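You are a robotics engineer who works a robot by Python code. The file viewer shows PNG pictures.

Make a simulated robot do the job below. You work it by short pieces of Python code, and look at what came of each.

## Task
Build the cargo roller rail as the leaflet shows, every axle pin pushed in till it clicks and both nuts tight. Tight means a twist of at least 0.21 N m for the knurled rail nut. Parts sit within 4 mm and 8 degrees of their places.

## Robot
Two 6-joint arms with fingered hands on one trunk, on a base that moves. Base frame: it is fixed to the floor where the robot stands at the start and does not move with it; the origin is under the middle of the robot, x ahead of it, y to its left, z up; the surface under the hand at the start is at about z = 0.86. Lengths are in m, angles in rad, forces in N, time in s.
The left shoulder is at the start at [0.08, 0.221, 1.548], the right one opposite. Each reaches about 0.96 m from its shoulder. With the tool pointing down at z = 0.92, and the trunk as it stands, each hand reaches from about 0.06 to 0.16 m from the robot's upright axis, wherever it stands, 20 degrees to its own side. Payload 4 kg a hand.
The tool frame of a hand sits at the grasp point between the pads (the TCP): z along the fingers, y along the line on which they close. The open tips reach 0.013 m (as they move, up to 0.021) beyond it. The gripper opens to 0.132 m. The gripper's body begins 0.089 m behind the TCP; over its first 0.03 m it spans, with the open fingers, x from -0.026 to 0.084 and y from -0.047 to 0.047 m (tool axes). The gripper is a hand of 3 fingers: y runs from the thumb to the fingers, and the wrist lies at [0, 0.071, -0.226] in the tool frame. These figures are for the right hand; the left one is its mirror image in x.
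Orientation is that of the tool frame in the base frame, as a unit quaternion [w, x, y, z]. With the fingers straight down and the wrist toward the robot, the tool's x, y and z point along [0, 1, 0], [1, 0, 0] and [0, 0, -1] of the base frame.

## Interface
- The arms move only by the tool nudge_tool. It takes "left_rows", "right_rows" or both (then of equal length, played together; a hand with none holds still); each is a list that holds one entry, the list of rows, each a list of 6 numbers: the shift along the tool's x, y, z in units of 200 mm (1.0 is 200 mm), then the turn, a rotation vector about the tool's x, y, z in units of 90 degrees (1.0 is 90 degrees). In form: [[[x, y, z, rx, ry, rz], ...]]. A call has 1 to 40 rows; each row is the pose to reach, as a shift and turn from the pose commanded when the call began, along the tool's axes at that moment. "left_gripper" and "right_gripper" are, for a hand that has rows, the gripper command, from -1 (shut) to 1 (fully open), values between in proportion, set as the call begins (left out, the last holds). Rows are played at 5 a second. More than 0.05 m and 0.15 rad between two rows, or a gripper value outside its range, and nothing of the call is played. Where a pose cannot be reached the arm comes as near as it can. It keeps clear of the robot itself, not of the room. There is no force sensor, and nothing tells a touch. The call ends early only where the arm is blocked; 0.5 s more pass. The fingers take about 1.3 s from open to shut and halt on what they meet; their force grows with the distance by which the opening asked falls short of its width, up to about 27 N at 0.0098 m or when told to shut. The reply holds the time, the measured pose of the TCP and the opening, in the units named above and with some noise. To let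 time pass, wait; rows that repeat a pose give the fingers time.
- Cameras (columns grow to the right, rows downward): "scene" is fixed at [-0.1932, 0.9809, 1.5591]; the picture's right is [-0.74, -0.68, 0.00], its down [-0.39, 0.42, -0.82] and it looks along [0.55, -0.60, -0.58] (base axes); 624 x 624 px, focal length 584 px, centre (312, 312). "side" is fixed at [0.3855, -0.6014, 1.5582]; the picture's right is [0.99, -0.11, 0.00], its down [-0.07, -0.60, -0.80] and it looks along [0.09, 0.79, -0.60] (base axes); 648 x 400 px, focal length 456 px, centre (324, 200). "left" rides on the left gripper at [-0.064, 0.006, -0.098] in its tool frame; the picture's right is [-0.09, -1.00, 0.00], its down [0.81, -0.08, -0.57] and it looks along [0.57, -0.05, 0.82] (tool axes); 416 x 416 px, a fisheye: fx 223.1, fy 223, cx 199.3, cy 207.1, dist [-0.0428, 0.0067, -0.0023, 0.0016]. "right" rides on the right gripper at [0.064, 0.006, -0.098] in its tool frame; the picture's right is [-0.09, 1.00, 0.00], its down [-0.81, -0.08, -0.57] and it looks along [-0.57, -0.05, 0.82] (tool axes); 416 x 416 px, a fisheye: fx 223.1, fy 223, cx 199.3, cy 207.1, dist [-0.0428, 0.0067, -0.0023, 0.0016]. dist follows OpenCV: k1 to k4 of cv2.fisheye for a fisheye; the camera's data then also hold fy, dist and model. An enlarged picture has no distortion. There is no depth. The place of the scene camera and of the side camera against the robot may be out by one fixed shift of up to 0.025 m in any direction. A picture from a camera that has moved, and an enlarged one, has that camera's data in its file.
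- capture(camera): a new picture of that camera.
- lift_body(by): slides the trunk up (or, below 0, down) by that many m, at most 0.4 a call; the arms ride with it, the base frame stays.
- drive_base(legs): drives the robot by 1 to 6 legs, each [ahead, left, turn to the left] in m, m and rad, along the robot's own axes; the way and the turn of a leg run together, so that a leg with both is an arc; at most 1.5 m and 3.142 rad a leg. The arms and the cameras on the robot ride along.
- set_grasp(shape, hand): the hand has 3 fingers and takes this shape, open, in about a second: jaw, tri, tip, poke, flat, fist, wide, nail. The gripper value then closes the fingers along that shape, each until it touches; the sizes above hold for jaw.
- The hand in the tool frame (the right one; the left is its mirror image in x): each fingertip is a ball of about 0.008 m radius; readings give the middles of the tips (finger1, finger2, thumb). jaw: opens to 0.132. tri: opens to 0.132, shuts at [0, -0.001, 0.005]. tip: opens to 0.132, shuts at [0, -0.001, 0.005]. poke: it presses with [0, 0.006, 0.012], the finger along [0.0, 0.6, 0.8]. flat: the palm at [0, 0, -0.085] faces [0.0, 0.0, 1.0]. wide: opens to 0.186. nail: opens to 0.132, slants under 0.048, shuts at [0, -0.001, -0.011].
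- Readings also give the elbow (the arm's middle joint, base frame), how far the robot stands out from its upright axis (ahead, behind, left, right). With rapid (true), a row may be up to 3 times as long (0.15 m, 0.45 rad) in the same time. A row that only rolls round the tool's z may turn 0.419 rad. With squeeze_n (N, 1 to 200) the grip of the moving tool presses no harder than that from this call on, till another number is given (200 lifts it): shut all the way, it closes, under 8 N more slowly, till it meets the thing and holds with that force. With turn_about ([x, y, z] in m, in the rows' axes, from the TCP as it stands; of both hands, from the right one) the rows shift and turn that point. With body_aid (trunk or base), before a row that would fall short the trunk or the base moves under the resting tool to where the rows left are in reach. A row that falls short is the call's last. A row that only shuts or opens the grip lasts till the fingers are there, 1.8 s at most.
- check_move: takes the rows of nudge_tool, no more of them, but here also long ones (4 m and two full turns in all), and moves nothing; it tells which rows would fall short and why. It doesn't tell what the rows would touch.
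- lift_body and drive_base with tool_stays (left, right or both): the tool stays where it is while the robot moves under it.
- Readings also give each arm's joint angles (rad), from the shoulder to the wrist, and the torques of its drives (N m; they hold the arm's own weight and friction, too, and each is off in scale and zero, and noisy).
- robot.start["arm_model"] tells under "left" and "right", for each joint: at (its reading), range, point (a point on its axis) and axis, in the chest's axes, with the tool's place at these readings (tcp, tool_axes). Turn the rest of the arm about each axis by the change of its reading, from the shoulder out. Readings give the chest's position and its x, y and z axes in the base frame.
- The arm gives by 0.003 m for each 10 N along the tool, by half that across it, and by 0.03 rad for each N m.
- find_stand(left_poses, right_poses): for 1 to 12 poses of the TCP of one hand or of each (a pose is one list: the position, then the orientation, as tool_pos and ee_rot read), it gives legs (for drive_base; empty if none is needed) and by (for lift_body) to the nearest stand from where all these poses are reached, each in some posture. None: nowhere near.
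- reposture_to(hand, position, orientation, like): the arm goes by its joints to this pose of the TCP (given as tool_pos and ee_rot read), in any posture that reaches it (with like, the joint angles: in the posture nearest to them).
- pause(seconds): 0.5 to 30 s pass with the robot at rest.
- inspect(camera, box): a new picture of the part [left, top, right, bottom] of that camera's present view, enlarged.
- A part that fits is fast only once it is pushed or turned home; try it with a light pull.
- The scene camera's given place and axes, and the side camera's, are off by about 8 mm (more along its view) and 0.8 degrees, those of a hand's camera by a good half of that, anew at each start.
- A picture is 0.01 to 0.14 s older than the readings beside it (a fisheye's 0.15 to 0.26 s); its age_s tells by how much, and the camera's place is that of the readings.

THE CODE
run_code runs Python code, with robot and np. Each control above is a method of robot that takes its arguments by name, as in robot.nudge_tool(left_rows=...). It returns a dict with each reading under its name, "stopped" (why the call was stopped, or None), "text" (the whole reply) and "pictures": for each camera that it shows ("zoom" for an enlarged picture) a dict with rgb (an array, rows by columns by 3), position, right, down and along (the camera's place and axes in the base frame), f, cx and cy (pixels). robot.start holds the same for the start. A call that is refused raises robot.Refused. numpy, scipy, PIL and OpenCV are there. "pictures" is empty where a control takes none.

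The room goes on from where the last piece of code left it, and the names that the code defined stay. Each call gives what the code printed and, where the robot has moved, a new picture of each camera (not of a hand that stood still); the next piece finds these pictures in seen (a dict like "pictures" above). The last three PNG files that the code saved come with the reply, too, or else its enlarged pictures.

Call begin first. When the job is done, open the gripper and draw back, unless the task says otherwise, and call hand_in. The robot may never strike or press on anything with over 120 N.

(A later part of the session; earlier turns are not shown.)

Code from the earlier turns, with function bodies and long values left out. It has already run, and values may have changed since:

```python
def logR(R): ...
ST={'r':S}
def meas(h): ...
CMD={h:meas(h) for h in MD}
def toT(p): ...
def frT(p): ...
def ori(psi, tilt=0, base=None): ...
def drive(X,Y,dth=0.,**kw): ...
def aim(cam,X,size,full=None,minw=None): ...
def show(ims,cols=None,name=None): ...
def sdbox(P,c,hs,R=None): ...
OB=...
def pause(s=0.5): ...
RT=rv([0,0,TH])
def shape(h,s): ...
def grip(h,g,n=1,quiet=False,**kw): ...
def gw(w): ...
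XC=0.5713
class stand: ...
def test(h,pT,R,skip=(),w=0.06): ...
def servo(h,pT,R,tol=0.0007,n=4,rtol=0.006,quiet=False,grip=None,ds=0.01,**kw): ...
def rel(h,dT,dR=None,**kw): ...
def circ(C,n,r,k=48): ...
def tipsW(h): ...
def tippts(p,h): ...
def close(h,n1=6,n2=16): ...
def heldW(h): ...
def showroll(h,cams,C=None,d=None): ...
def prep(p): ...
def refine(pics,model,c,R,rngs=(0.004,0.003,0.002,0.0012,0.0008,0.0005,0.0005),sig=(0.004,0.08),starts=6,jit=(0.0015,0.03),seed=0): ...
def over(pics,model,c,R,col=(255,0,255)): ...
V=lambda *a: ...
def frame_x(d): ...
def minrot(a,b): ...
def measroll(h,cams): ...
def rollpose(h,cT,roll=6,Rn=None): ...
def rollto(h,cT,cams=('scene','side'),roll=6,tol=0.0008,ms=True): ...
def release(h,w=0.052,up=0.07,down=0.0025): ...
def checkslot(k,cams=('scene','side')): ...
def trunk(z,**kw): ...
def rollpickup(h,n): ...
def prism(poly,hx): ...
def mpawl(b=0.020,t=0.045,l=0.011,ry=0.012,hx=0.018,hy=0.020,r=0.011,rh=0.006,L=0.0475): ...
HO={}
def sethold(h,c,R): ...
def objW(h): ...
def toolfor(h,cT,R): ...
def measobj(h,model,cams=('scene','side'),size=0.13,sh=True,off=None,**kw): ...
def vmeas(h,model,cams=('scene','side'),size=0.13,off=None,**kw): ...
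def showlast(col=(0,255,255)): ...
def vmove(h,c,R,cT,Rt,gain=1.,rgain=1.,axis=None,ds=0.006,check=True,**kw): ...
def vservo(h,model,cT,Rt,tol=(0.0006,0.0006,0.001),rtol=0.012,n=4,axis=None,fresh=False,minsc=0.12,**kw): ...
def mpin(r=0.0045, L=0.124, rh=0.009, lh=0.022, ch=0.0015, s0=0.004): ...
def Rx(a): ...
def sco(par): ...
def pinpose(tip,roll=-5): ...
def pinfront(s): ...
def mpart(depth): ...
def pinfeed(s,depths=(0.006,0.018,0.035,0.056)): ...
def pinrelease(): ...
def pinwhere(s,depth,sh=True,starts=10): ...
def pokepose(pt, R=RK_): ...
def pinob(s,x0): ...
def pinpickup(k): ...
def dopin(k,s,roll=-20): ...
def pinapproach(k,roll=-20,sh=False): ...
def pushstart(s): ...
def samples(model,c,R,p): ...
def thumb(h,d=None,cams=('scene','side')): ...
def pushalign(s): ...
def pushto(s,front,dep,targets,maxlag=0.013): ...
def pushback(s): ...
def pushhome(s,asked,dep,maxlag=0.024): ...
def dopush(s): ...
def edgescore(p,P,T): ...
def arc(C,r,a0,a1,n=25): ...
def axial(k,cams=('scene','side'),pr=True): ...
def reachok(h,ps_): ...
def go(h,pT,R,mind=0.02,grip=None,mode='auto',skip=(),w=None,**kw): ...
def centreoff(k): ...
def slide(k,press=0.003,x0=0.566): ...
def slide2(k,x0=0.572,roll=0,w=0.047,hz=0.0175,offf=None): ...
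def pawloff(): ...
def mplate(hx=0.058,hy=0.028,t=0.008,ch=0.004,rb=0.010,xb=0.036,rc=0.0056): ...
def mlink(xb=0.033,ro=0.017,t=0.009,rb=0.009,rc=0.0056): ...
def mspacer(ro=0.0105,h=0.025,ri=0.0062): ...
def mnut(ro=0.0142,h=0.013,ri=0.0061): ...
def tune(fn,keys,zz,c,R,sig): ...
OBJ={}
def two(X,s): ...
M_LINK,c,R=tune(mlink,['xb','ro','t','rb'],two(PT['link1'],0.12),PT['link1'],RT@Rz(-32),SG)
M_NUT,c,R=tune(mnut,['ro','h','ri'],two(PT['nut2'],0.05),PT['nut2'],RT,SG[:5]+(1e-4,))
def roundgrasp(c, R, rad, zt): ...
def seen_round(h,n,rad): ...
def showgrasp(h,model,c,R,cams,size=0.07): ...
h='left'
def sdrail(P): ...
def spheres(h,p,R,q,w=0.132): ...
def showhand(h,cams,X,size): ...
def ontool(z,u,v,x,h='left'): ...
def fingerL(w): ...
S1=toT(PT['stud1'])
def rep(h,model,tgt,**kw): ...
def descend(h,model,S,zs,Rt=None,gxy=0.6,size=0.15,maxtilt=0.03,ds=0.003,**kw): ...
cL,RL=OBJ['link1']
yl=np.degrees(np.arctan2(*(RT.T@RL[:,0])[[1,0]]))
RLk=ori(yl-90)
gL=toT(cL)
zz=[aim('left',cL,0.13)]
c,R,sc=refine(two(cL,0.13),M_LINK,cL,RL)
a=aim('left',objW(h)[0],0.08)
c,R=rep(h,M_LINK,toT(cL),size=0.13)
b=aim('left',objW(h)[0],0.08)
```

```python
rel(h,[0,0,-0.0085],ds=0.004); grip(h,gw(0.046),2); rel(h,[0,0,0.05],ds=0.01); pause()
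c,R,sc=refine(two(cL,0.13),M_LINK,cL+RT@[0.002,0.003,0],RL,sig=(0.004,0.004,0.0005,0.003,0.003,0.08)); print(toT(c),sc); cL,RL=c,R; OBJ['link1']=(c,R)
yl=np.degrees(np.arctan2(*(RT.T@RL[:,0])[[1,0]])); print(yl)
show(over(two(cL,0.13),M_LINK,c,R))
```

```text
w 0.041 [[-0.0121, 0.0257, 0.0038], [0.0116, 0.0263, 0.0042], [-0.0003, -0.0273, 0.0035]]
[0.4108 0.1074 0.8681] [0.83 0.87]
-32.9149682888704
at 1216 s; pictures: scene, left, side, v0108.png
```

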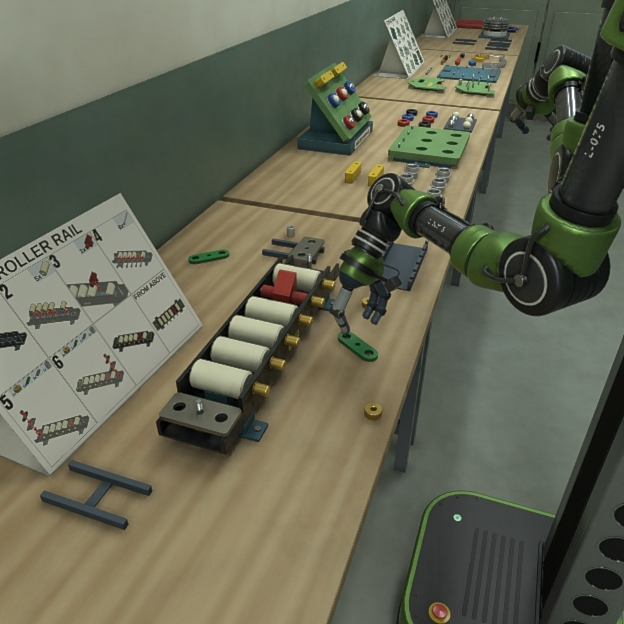

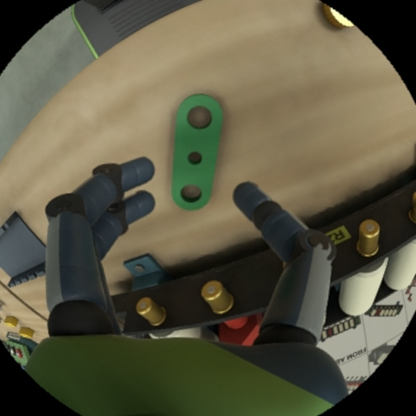

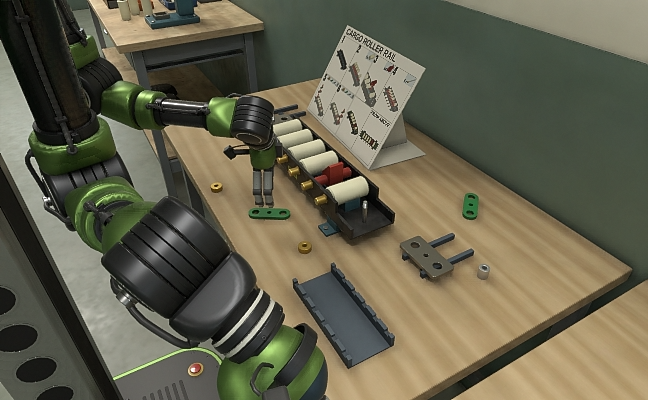

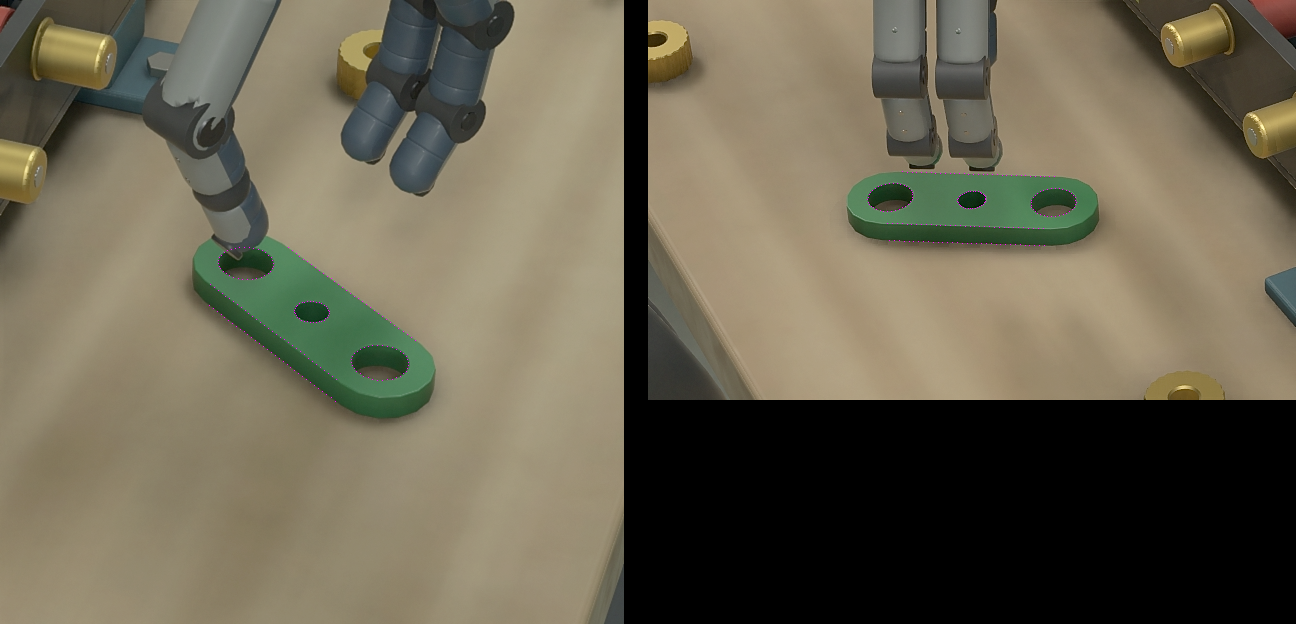

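```python
go(h,[0.44,0.11,1.06],ori(-150),grip=gw(0.114))
drive(0.03,0.34); trunk(1.52)
RLk=ori(yl+180); 
yf=0.033+np.sqrt((0.01675+0.008)**2-0.012**2); yt=0.04975+0.0087; y0=(yt-yf)/2; print(yf,yt,2*(yt-y0)-0.0165)
gL=toT(cL-y0*RLk[:,1]); gL[2]=0.859+0.0045+0.0085
for dz in(0,0.05,0.15): print(test(h,gL+[0,0,dz],RLk,w=0.114,skip=['table']))
go(h,[0.44,0.25,1.05],ori(-180)); go(h,gL+[0,0,0.14],RLk); go(h,gL+[0,0,0.03],RLk,mind=0.01)
servo(h,gL+[0,0,0.012],RLk)
zz=[aim('left',cL,0.15)]; c,R,sc=refine(zz,M_LINK,cL,RL,sig=(0.003,0.003,0.003,0.01,0.01,0.02)); print('hand cam sees link off',RT.T@(c-cL)*1000,RT.T@logR(R@RL.T),sc)
showgrasp(h,M_LINK,cL,RL,('scene','side','left'),size=0.14)
```

```text
left at [0.4403 0.1114 1.059 ] err mm [ 0.3  1.4 -1. ] rot [ 0.001  0.001 -0.   ] w 0.1152
base [ 0.0297  0.3444 -0.0003] None
chest [-0.1084, 0.3282, 1.5227] None
0.05464630453449272 0.05845 0.09659630453449272
((0.016, 'pin4'), 32, 0.5, [-1.04, 0.32, 1.12, -0.39, -0.84, -2.5])
((0.012, 'pin4'), 28, 0.43, [-1.04, 0.29, 1.31, -0.35, -0.99, -2.58])
((0.072, 'pin4'), 24, 0.33, [-1.04, 0.31, 1.57, -0.3, -1.26, -2.68])
left at [0.4406 0.2479 1.0514] err mm [ 0.6 -2.1  1.4] rot [-0.002 -0.001 -0.002] w 0.1152
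left at [0.4126 0.1068 1.0122] err mm [0.2 0.5 0.2] rot [ 0.003 -0.003  0.003] w 0.1152
left at [0.4132 0.1087 0.9023] err mm [0.8 2.3 0.3] rot [ 0.003 -0.003  0.003] w 0.1152
servo 4 at [0.4116 0.1044 0.8832] err [-0.8 -1.9 -0.8] rot [ 1. -4.  2.] cmd-tgt [-0.3 -0.4 -1.8]
hand cam sees link off [-0.195   0.7348 -0.1287] [-0.0002  0.0001 -0.0026] [0.77]
at 1230 s; pictures: scene, right, left, side, v0109.png
```

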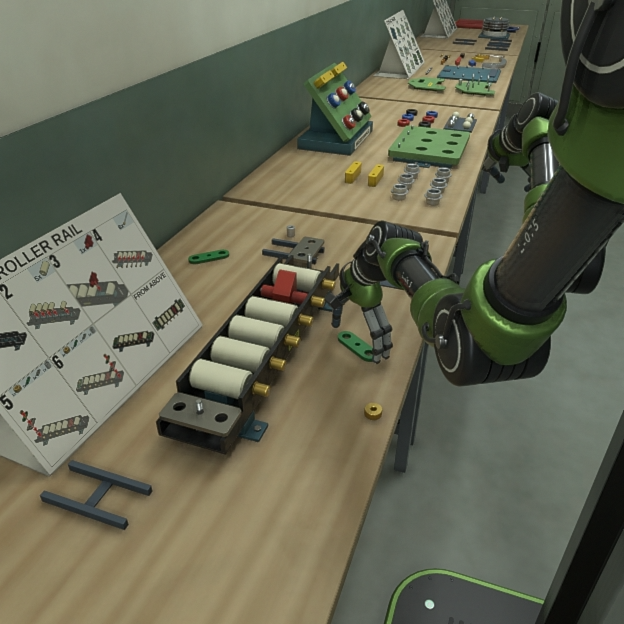

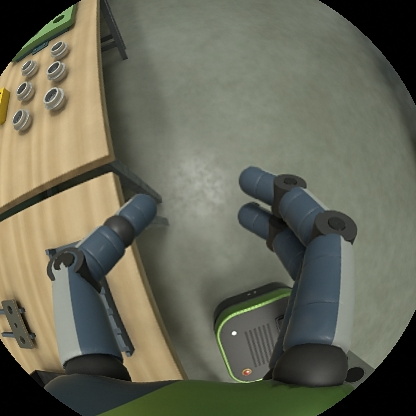

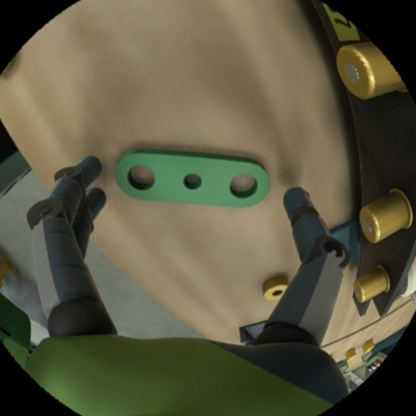

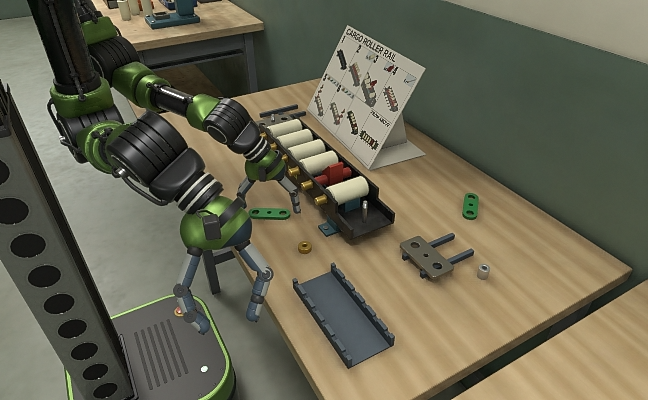

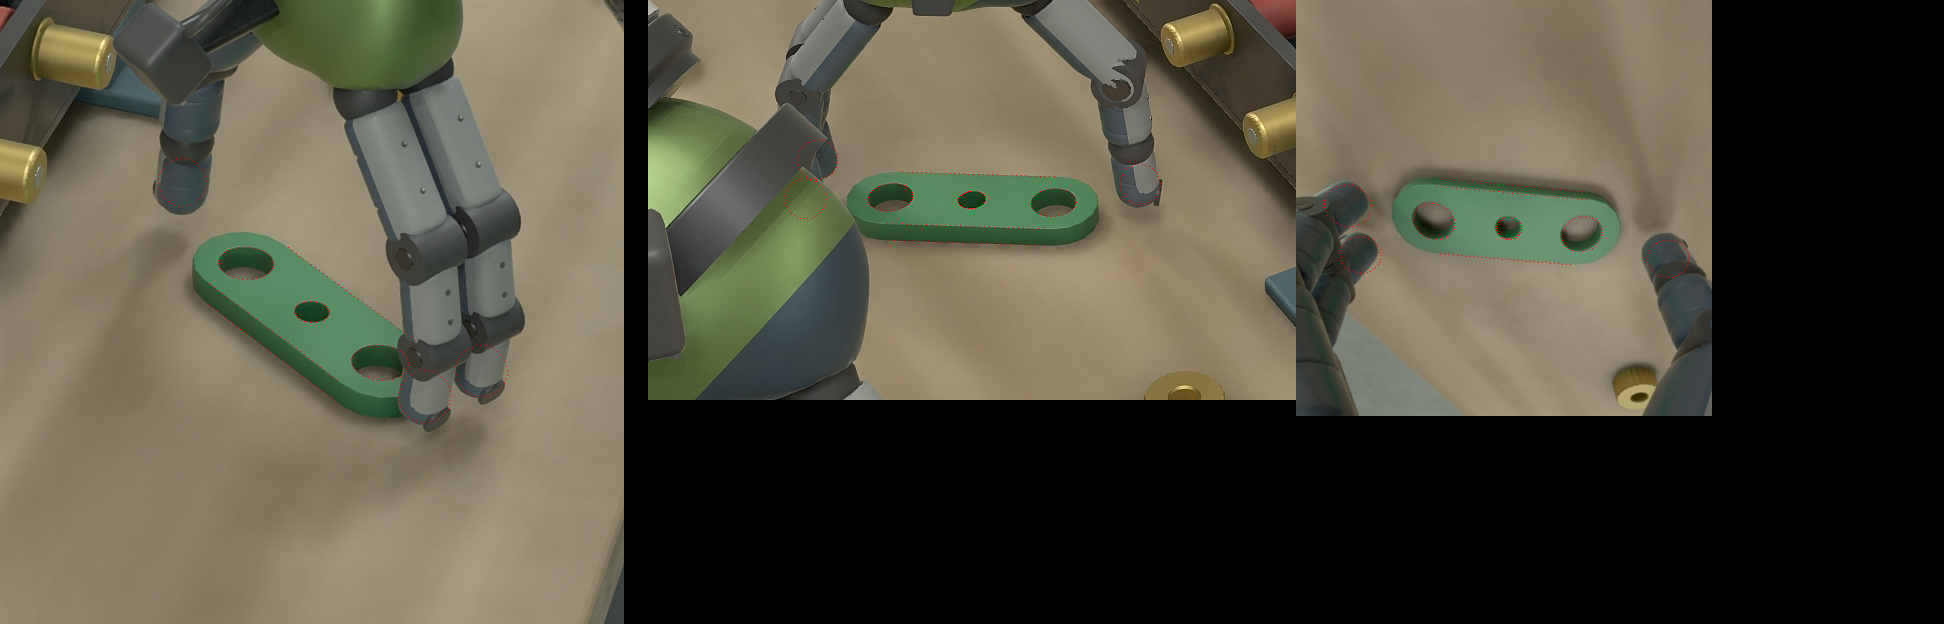

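```python
grip(h,gw(0.106),2)
servo(h,gL+[0,0,0.004],RLk,tol=0.0006,n=5)
for i in range(3):
    rel(h,[0,0,-0.002],ds=0.002); pause(); print(toT(CMD[h][0]),toT(meas(h)[0]),tipsW(h)[:,2])
grip(h,-1,squeeze_n=5); pause(); print(toT(meas(h)[0]),tipsW(h)[:,2])
grip(h,-1,2,squeeze_n=8); pause(); print(toT(meas(h)[0]),tipsW(h)[:,2])
c,R,sc=refine(two(cL,0.13),M_LINK,cL,RL); print(RT.T@(c-cL)*1000,sc); sethold(h,c,R)
rel(h,[0,0,0.009],ds=0.003); c,R=rep(h,M_LINK,toT(cL),size=0.13); print(HO[h][0]*1000,ST['r']['left_fingertips'])
pause(6); c,R=rep(h,M_LINK,toT(cL),size=0.13); print(HO[h][0]*1000,ST['r']['left_fingertips']); showlast()
```

```text
w 0.1071 [[-0.0124, 0.0615, 0.0052], [0.0124, 0.0612, 0.006], [0.0, -0.0619, 0.0034]]
servo 5 at [0.4127 0.1052 0.8768] err [ 0.3 -1.2  0.8] rot [-2. -1.  3.] cmd-tgt [-0.9 -0.1  0.1]
[0.4115 0.1062 0.8741] [0.4108 0.1053 0.8734] [0.8681 0.8673 0.8701]
[0.4115 0.1062 0.8721] [0.412  0.1069 0.8735] [0.8683 0.8685 0.8701]
[0.4115 0.1062 0.8701] [0.4128 0.1055 0.8729] [0.8686 0.8681 0.869 ]
w 0.0937 [[-0.0124, 0.0584, 0.005], [0.012, 0.0569, 0.0041], [0.0002, -0.0573, 0.0038]]
[0.4128 0.106  0.8734] [0.8686 0.868  0.8694]
w 0.0912 [[-0.0123, 0.0565, 0.0053], [0.0122, 0.0569, 0.0054], [0.0002, -0.0534, 0.0042]]
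[0.4126 0.1061 0.8732] [0.8683 0.8681 0.8687]
[-1.2457  0.8269  0.2085] [0.78 0.84]
obj [ -1.    2.2 875. ] tilt [-13.   5.] yaw -32.1 shift [ 0.7  0.6 -0.1] [0.79 0.79] tcp-cmd [0.6 0.7 0.9]
[-1.0039  3.388   5.0357] [[-0.0123, 0.0565, 0.0053], [0.0121, 0.0562, 0.0048], [0.001, -0.0551, 0.0039]]
obj [ -1.    2.2 874.8] tilt [-11.   5.] yaw -32.1 shift [-0.  -0.  -0.1] [0.79 0.8 ] tcp-cmd [0.6 0.7 0.8]
[-0.9801  3.4055  5.1252] [[-0.0123, 0.0565, 0.0053], [0.0121, 0.0562, 0.0048], [0.001, -0.0551, 0.0039]]
at 1251 s; pictures: scene, left, side, v0110.png
```

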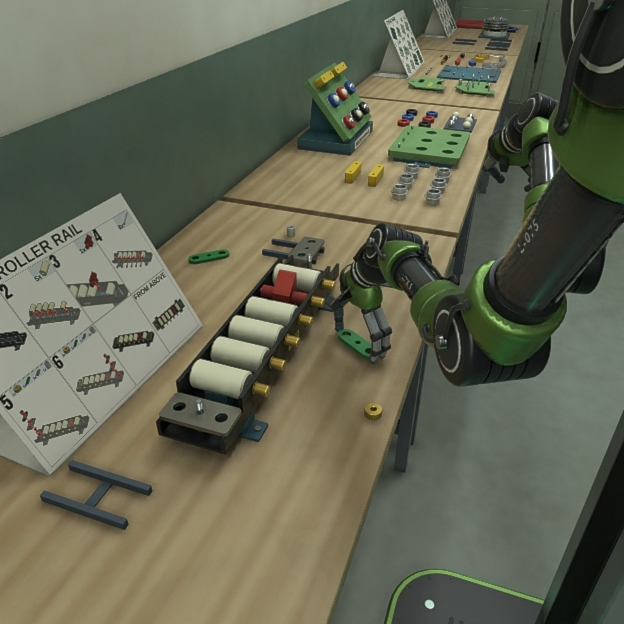

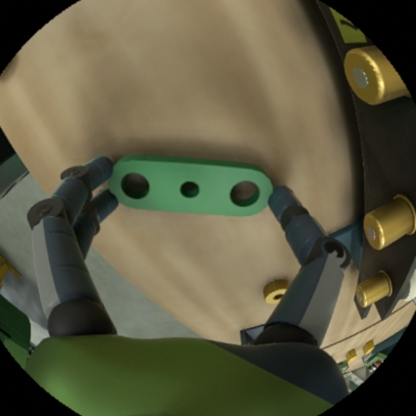

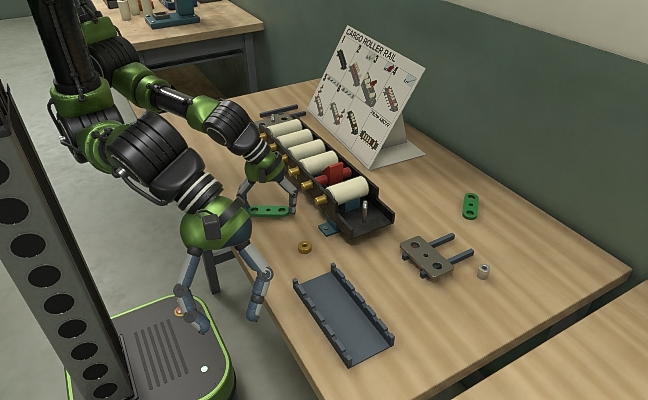

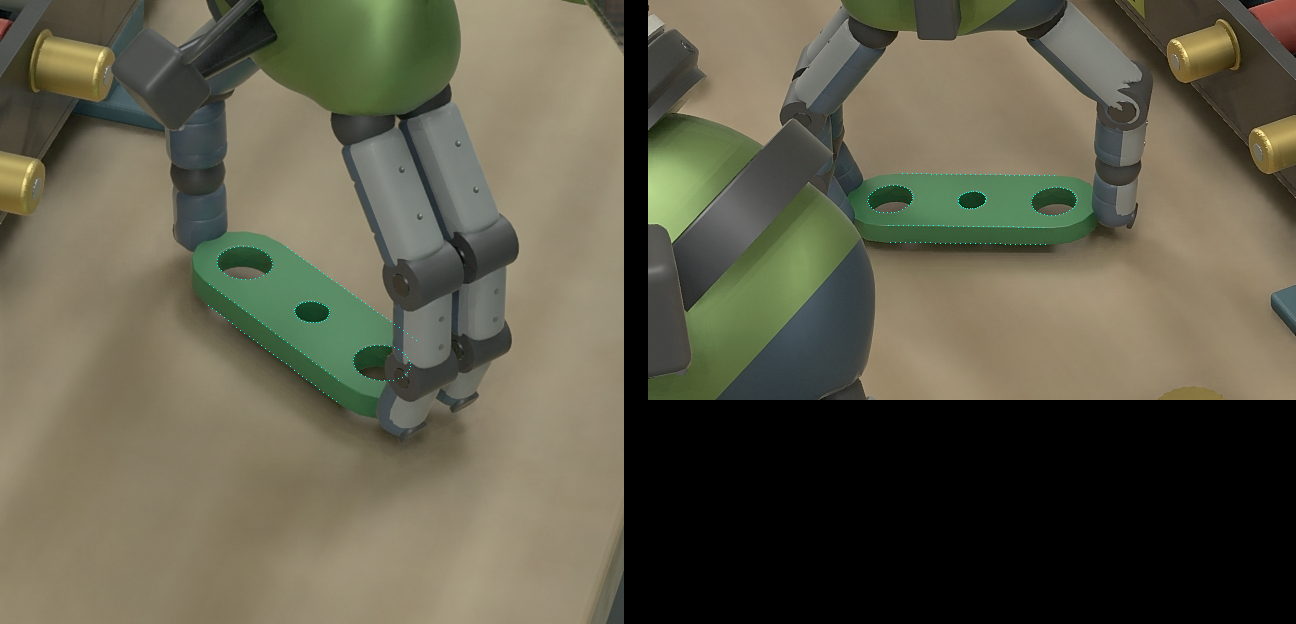

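```python
rel(h,[-0.008,0.004,0.03],ds=0.008); rel(h,[0,0,0.09],ds=0.02)
pT,Rh=toolfor(h,[0.47,0.36,1.0],RT); go(h,pT,Rh,mind=0.012)
pT,Rh=toolfor(h,[S1[0],S1[1],0.982],RT); go(h,pT+[0,0.002,0],Rh,mind=0.012)
c,R=rep(h,M_LINK,S1,size=0.13); print(HO[h][0]*1000)
ok=vservo(h,M_LINK,[S1[0],S1[1],0.9495+0.009+0.003],RT,tol=(0.0007,0.0007,0.0015),rtol=0.012,size=0.13,n=3)
print(ok,HO[h][0]*1000); showlast()
```

```text
left at [0.4727 0.3601 1.0052] err mm [-0.7  1.1  0.1] rot [ 0.003  0.003 -0.001] w 0.0915
left at [0.5737 0.4348 0.9882] err mm [-1.   4.8  1.1] rot [ 0.003  0.003 -0.001] w 0.0908
obj [ -1.    7.7 983.4] tilt [ 6. 17.] yaw 0.1 shift [-0.   0.7  0.4] [0.74 0.84] tcp-cmd [-1.   5.   0.9]
[-1.6811  3.4402  4.6964]
  1 err [-0.4 -3.2 -0.9] rot [-5. -5.  2.] shift [ 0.   0.3 -2.1] [0.7  0.83]
  2 err [ 0.6 -0.7  0.3] rot [-5. -5.  2.] shift [-0.5  0.9  1.8] [0.7  0.83]
True [-2.794   3.9161  4.9751]
at 1261 s; pictures: scene, left, side, v0111.png
```

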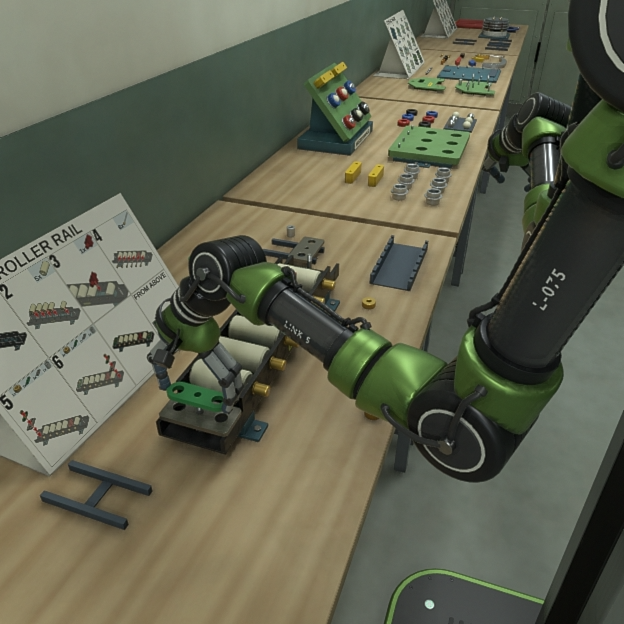

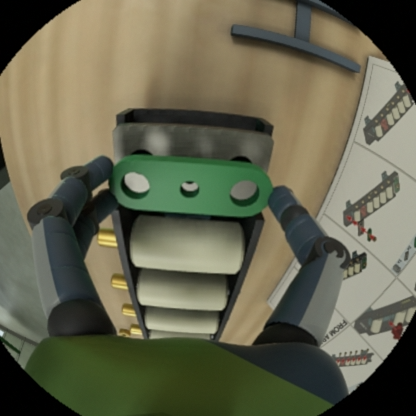

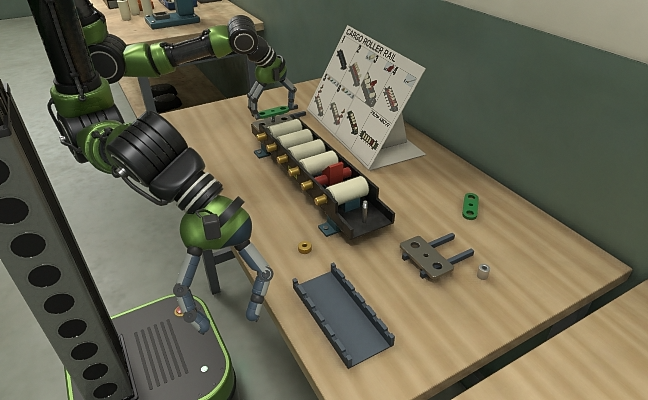

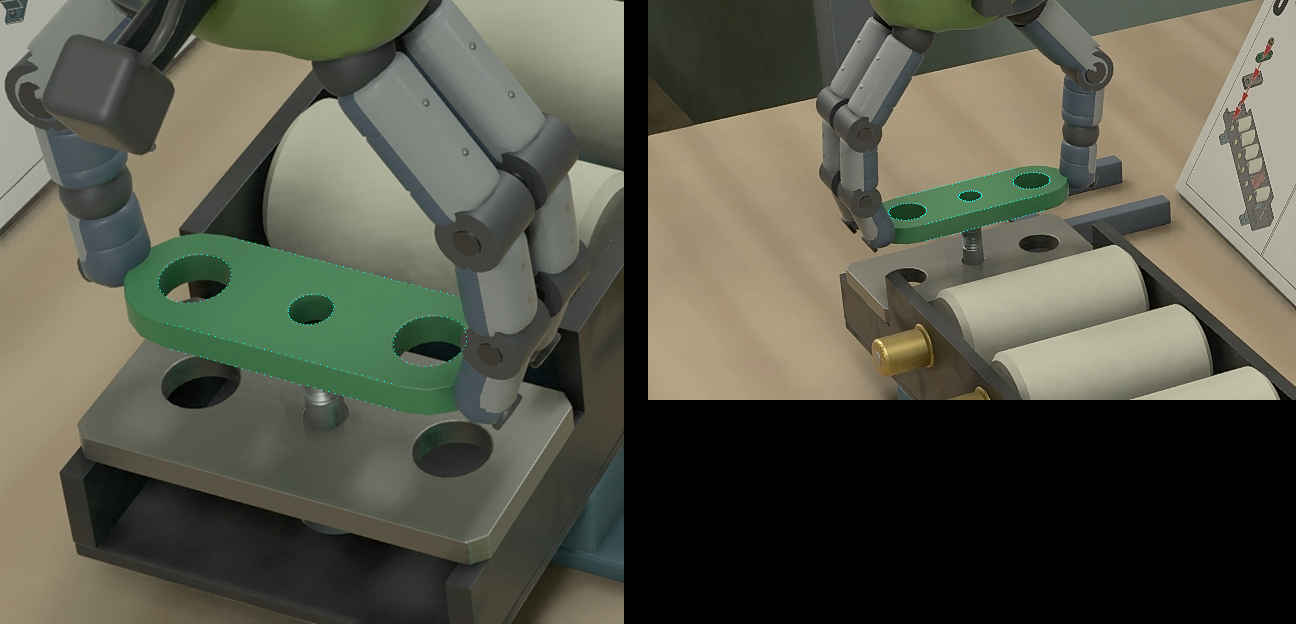

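```python
ok=descend(h,M_LINK,S1,[0.954,0.945,0.9368],size=0.13); showlast()
if ok:
    grip(h,gw(0.112),2); pause()
    rel(h,[0,0,0.03],ds=0.006); rel(h,[0,0,0.09]); pause()
    c0=frT([S1[0],S1[1],0.936]); zz=two(c0,0.15); c,R,sc=refine(zz,M_LINK,c0,RT); print(toT(c),RT.T@logR(R@RT.T),sc); show(over(zz,M_LINK,c,R)); OBJ['link1']=(c,R)
```

```text
obj [ -0.1  -0.7 953. ] tilt [-5.  3.] yaw 0.2 shift [-0.9 -0.1 -0.1] [0.73 0.82] tcp-cmd [ 0.2  0.2 -0.2]
obj [  0.3  -0.4 945.3] tilt [-5. 15.] yaw 0.1 shift [ 0.6 -1.5 -0.4] [0.75 0.68] tcp-cmd [-0.1  1.5  0.5]
obj [  0.4  -0.5 936.9] tilt [-4. -9.] yaw 0.2 shift [0.2 1.2 0.7] [0.53 0.66] tcp-cmd [-0.  -0.1 -0.1]
w 0.1105 [[-0.0121, 0.0645, 0.0056], [0.0117, 0.064, 0.0048], [0.0003, -0.0649, 0.0043]]
[0.5716 0.4286 0.936 ] [ 0.0059 -0.0005  0.0087] [0.66 0.63]
at 1271 s; pictures: scene, left, side, v0112.png, v0113.png
```

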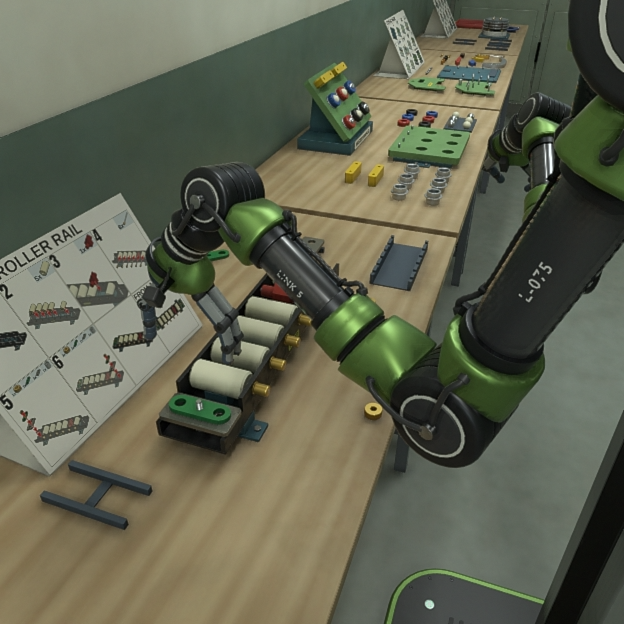

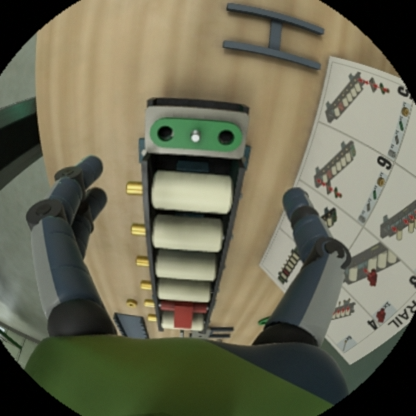

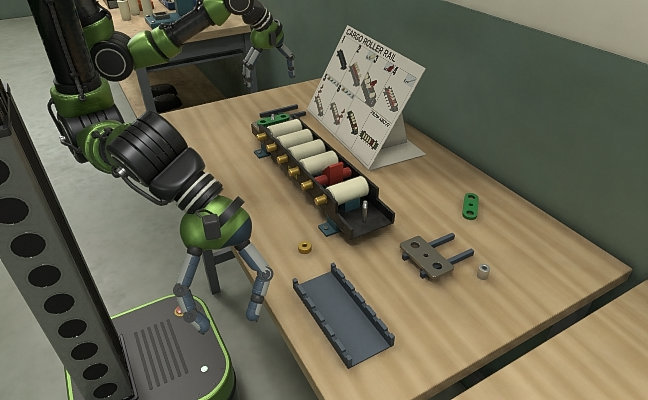

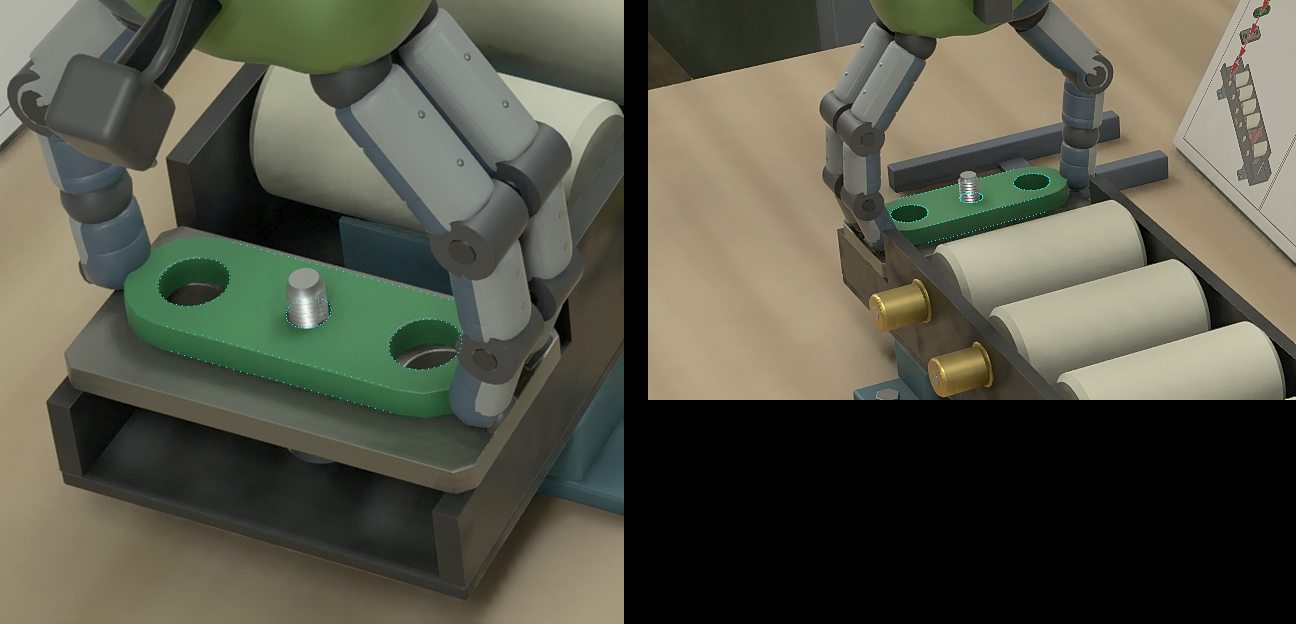

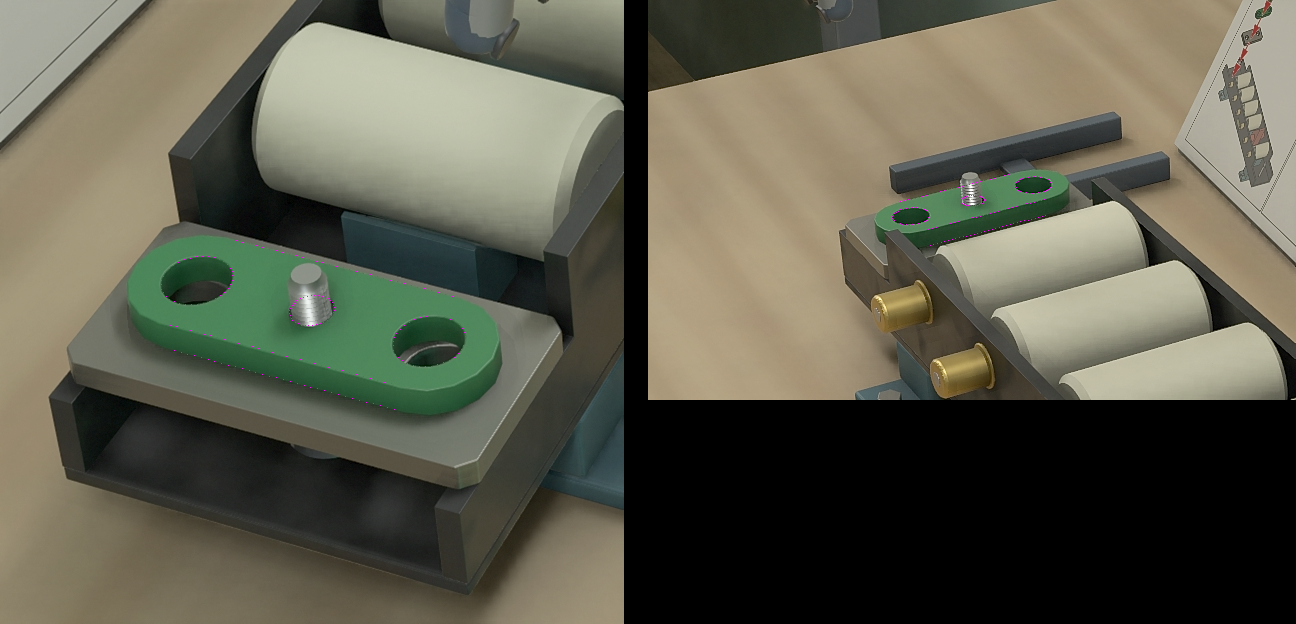

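```python
OB['link1']=lambda P:sdbox(P,[XC,0.4291,0.9315],[0.05,0.017,0.0045])
cN=OBJ['nut1'][0]; print(toT(cN))
def psirange(h,pT,sg=-1,m=0.08):
    ok=[]
    for psi in range(0,360,4):
        t=test(h,pT,ori(-psi),w=0.035,skip=['stud1','stud2','link1','link2','nut1','nut2','table'])
        if t and t[2]>m and np.sign(t[3][5])==sg: ok.append(-psi)
    return (ok[0],ok[-1],len(ok)*4) if ok else None
for X,Y,z in[(0.03,0.34,1.52),(0.03,0.34,1.6),(-0.03,0.34,1.56),(-0.03,0.25,1.6),(-0.08,0.25,1.58),(0.03,0.25,1.65)]:
    with stand(X,Y,z): print(X,Y,z,psirange(h,[S1[0],S1[1],0.955]),psirange(h,toT(cN)+[0,0,0.002]),psirange(h,toT(cN)+[0,0,0.13]))
print([k for k in ST['r'] if 'torq' in k]); print(ST['r']['text'])
```

```text
[0.3352 0.2744 0.8722]
0.03 0.34 1.52 (-92, -184, 96) (-116, -220, 108) (-148, -220, 76)
0.03 0.34 1.6 (-60, -184, 128) (-72, -224, 156) (-132, -220, 92)
-0.03 0.34 1.56 (-16, -184, 172) (-88, -216, 132) (-128, -212, 88)
-0.03 0.25 1.6 (-40, -176, 140) (-64, -208, 148) (-112, -204, 96)
-0.08 0.25 1.58 (-80, -172, 96) (-64, -200, 140) (-112, -200, 92)
0.03 0.25 1.65 (-8, -176, 172) (-44, -216, 176) (-108, -212, 108)
['left_joint torques', 'right_joint torques']
clock: 1270.7
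left_tool_pos: [0.3564, 0.6201, 1.0629]
left_ee_rot: [-0.005, 0.832, -0.554, -0.009]
left_grip_width: 0.1118
left_shape: jaw
left_fingertips: [[-0.0121, 0.0645, 0.0056], [0.0117, 0.064, 0.0048], [0.0003, -0.0649, 0.0043]]
left_joint angles: [-0.349, 0.166, 0.0, 1.901, -0.232, -1.405, -2.854]
left_joint torques: [0.97, 13.46, 1.78, 8.12, -0.53, 0.32, -0.11]
left_elbow: [-0.0262, 0.5694, 1.1591]
right_tool_pos: [0.2926, -0.2165, 1.0759]
right_ee_rot: [0.24, 0.728, -0.595, 0.241]
right_grip_width: 0.0457
right_shape: jaw
right_fingertips: [[0.0117, 0.0318, 0.007], [-0.0117, 0.0308, 0.0048], [-0.0001, -0.0318, 0.0041]]
right_joint angles: [1.407, -0.202, 0.0, 2.201, 0.41, -1.201, 1.696]
right_joint torques: [0.9, 7.33, 1.57, 7.49, 0.04, 0.42, 0.15]
right_elbow: [0.0282, 0.188, 1.149]
trunk travel left (down, up): [-0.774, 0.066]
robot x, y, heading: [-0.1097, 0.3284, 0.408]
stands out: [0.623, 0.29, 0.312, 0.685]
chest position: [-0.1088, 0.3283, 1.5229]
chest axes: [[0.9175, 0.3977, -0.0014], [-0.3977, 0.9175, 0.0007], [0.0016, -0.0001, 1.0]]
at 1271 s; pictures: none, as the robot has not moved
```

```python
grip(h,gw(0.042),2)
drive(-0.02,0.34); trunk(1.56)
for psi in(-20,-40,-60,-90,-120,-150,-180): print(psi,test(h,[S1[0],S1[1],0.953],ori(psi),w=0.036,skip=['stud1']))
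RN=ori(-195); gN,wN=roundgrasp(cN,RN,0.0142,0.8695); print(gN,wN)
go(h,[0.42,0.33,1.04],ori(-185)); go(h,gN+[0,0,0.10],RN); go(h,gN+[0,0,0.03],RN,mind=0.01,skip=['nut1'])
servo(h,gN+[0,0,0.015],RN); d=seen_round(h,'nut1',[0.0142,0.0061])
showgrasp(h,M_NUT,cN,RT,('scene','side','left'),size=0.09)
```

```text
w 0.0408 [[-0.0126, 0.0286, 0.0049], [0.0125, 0.0287, 0.0058], [-0.0005, -0.0297, 0.0036]]
base [-0.0211  0.3407 -0.0013] None
chest [-0.1505, 0.3037, 1.5596] None
-20 ((0.004, 'link1'), 0, 0.03, [-0.26, 0.75, 0.52, -0.06, -1.97, -0.09])
-40 ((0.004, 'link1'), 0, 0.05, [-0.3, 0.71, 0.6, -0.27, -1.96, -0.42])
-60 ((0.004, 'link1'), 0, 0.1, [-0.34, 0.64, 0.74, -0.46, -1.91, -0.75])
-90 ((0.007, 'link1'), 1, 0.28, [-0.37, 0.51, 0.96, -0.65, -1.72, -1.22])
-120 ((0.004, 'link1'), 1, 0.55, [-0.38, 0.38, 1.16, -0.69, -1.46, -1.66])
-150 ((0.004, 'link1'), 1, 0.85, [-0.35, 0.28, 1.31, -0.57, -1.16, -2.15])
-180 ((0.004, 'link1'), 0, 0.21, [-0.29, 0.22, 1.39, -0.22, -0.95, -2.79])
[0.3373 0.2739 0.874 ] 0.025077258899528054
left at [0.4178 0.3306 1.0368] err mm [-2.2  0.6 -3.2] rot [-0. -0. -0.] w 0.0416
left at [0.335  0.2743 0.9752] err mm [-2.3  0.5  1.2] rot [-0.    -0.004  0.006] w 0.0416
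left at [0.3341 0.2734 0.9054] err mm [-3.1 -0.5  1.4] rot [-0.001  0.002 -0.004] w 0.0416
servo 3 at [0.3374 0.2734 0.8892] err [ 0.1 -0.5  0.2] rot [ 2.  1. -2.] cmd-tgt [ 1.9  0.  -1.6]
 seen nut1 [-1.5  1.1  0. ] 0.92
at 1283 s; pictures: scene, right, left, side, v0114.png
```

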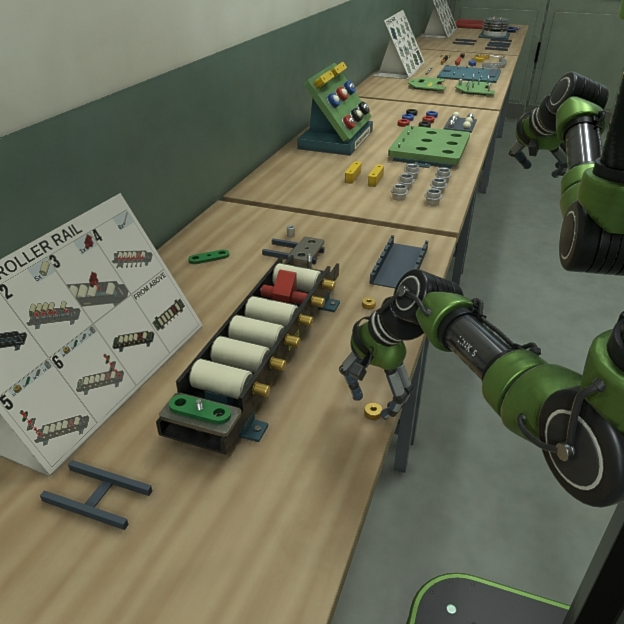

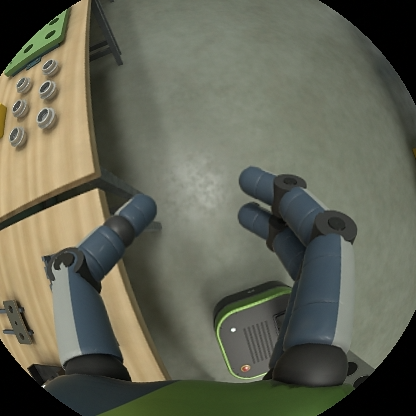

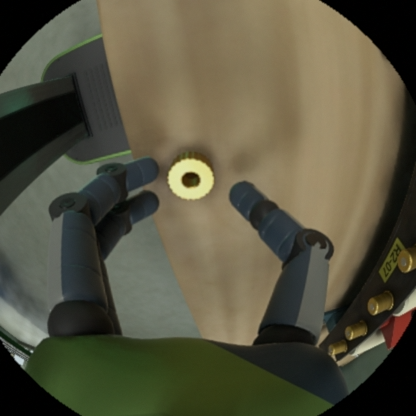

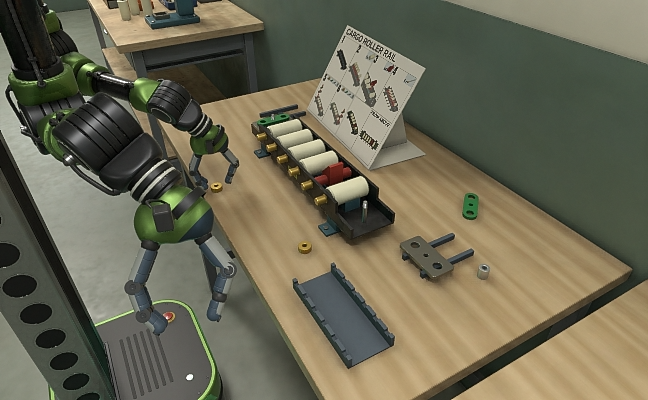

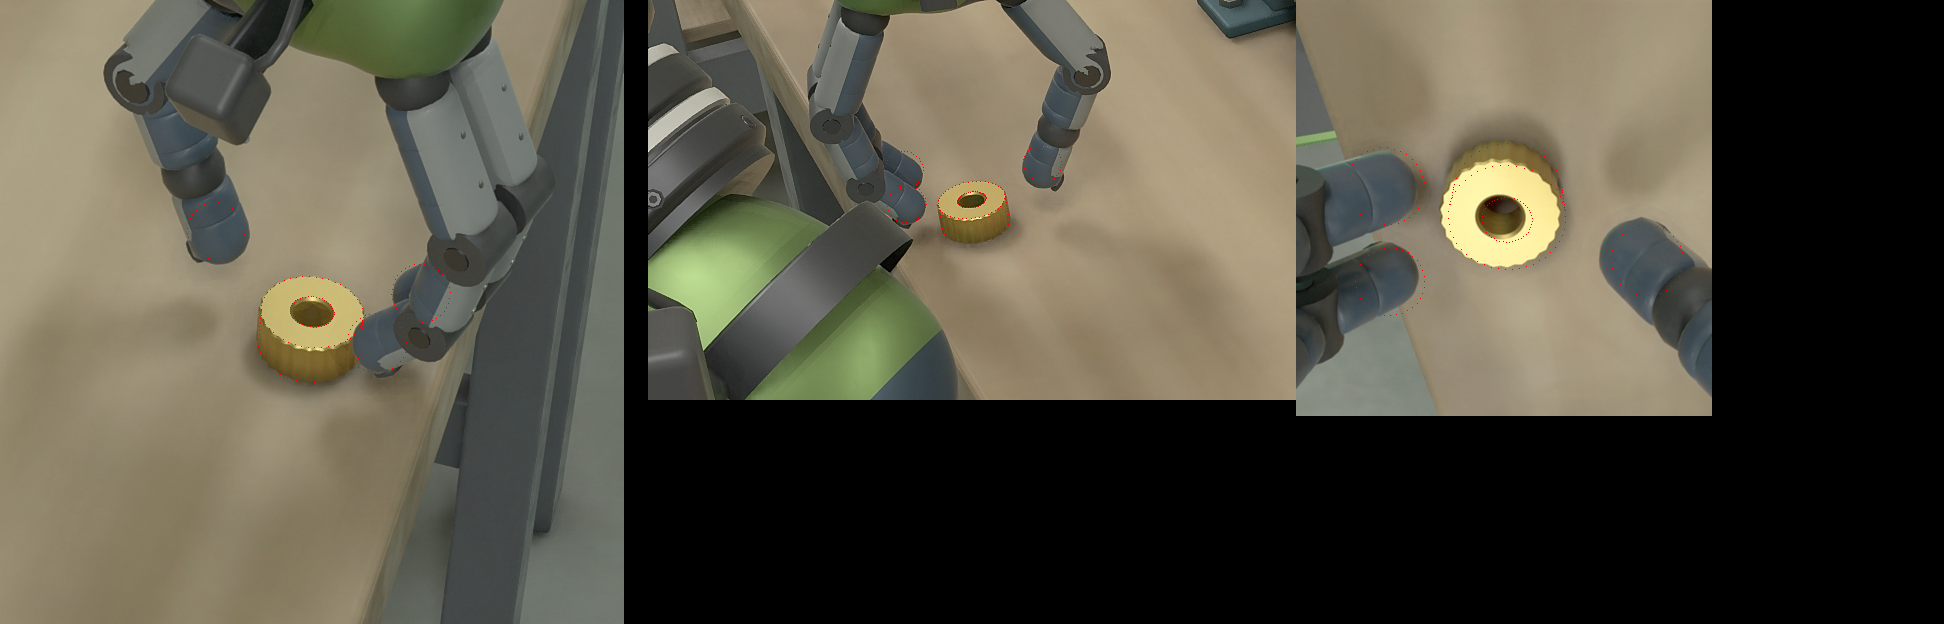

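```python
grip(h,gw(0.036),2)
rel(h,[0,0,-0.011],ds=0.004); servo(h,gN+[0,0,0.002],RN,tol=0.0007,n=2)
rel(h,[0,0,-0.002],ds=0.002); pause(); print(toT(CMD[h][0]),toT(meas(h)[0]),tipsW(h)[:,2])
close(h,5,12); pause(); print(toT(meas(h)[0]),tipsW(h)[:,2])
sethold(h,cN,RT); OB.pop('nut1')
rel(h,[0,0,0.012],ds=0.004); c,R=rep(h,M_NUT,toT(cN),size=0.07); print(HO[h][0]*1000,ST['r']['left_fingertips'])
pause(3); c,R=rep(h,M_NUT,toT(cN),size=0.07); print(HO[h][0]*1000); showlast()
```

```text
w 0.0364 [[-0.0111, 0.0266, 0.0065], [0.0117, 0.0265, 0.005], [-0.0002, -0.0278, 0.0047]]
servo 2 at [0.3378 0.2734 0.8744] err [ 0.6 -0.5 -1.6] rot [-1.  2. -4.] cmd-tgt [-0.   1.8 -0.7]
[0.3373 0.2757 0.8733] [0.3361 0.2753 0.8752] [0.8698 0.8702 0.8705]
w 0.0228 [[-0.0118, 0.0189, 0.005], [0.0123, 0.02, 0.0054], [-0.0003, -0.0197, 0.0042]]
w 0.0234 [[-0.0113, 0.0198, 0.0048], [0.0115, 0.0193, 0.0051], [-0.0003, -0.0185, 0.0031]]
[0.3372 0.2737 0.8741] [0.8692 0.8691 0.871 ]
obj [ -0.7   1.7 884.4] tilt [-22.  21.] yaw 0.2 shift [-1.4 -0.2  0.3] [0.57 0.49] tcp-cmd [ 0.6 -0.1  0.7]
[0.3193 3.4023 1.5876] [[-0.0113, 0.0198, 0.0048], [0.0115, 0.0193, 0.0051], [-0.0003, -0.0185, 0.0031]]
obj [ -0.1   1.5 884.1] tilt [-3. 15.] yaw -0.2 shift [ 0.5 -0.1 -0.3] [0.56 0.5 ] tcp-cmd [ 0.7 -0.2  0.7]
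[0.2792 2.8825 1.9206]
at 1297 s; pictures: scene, left, side, v0115.png
```

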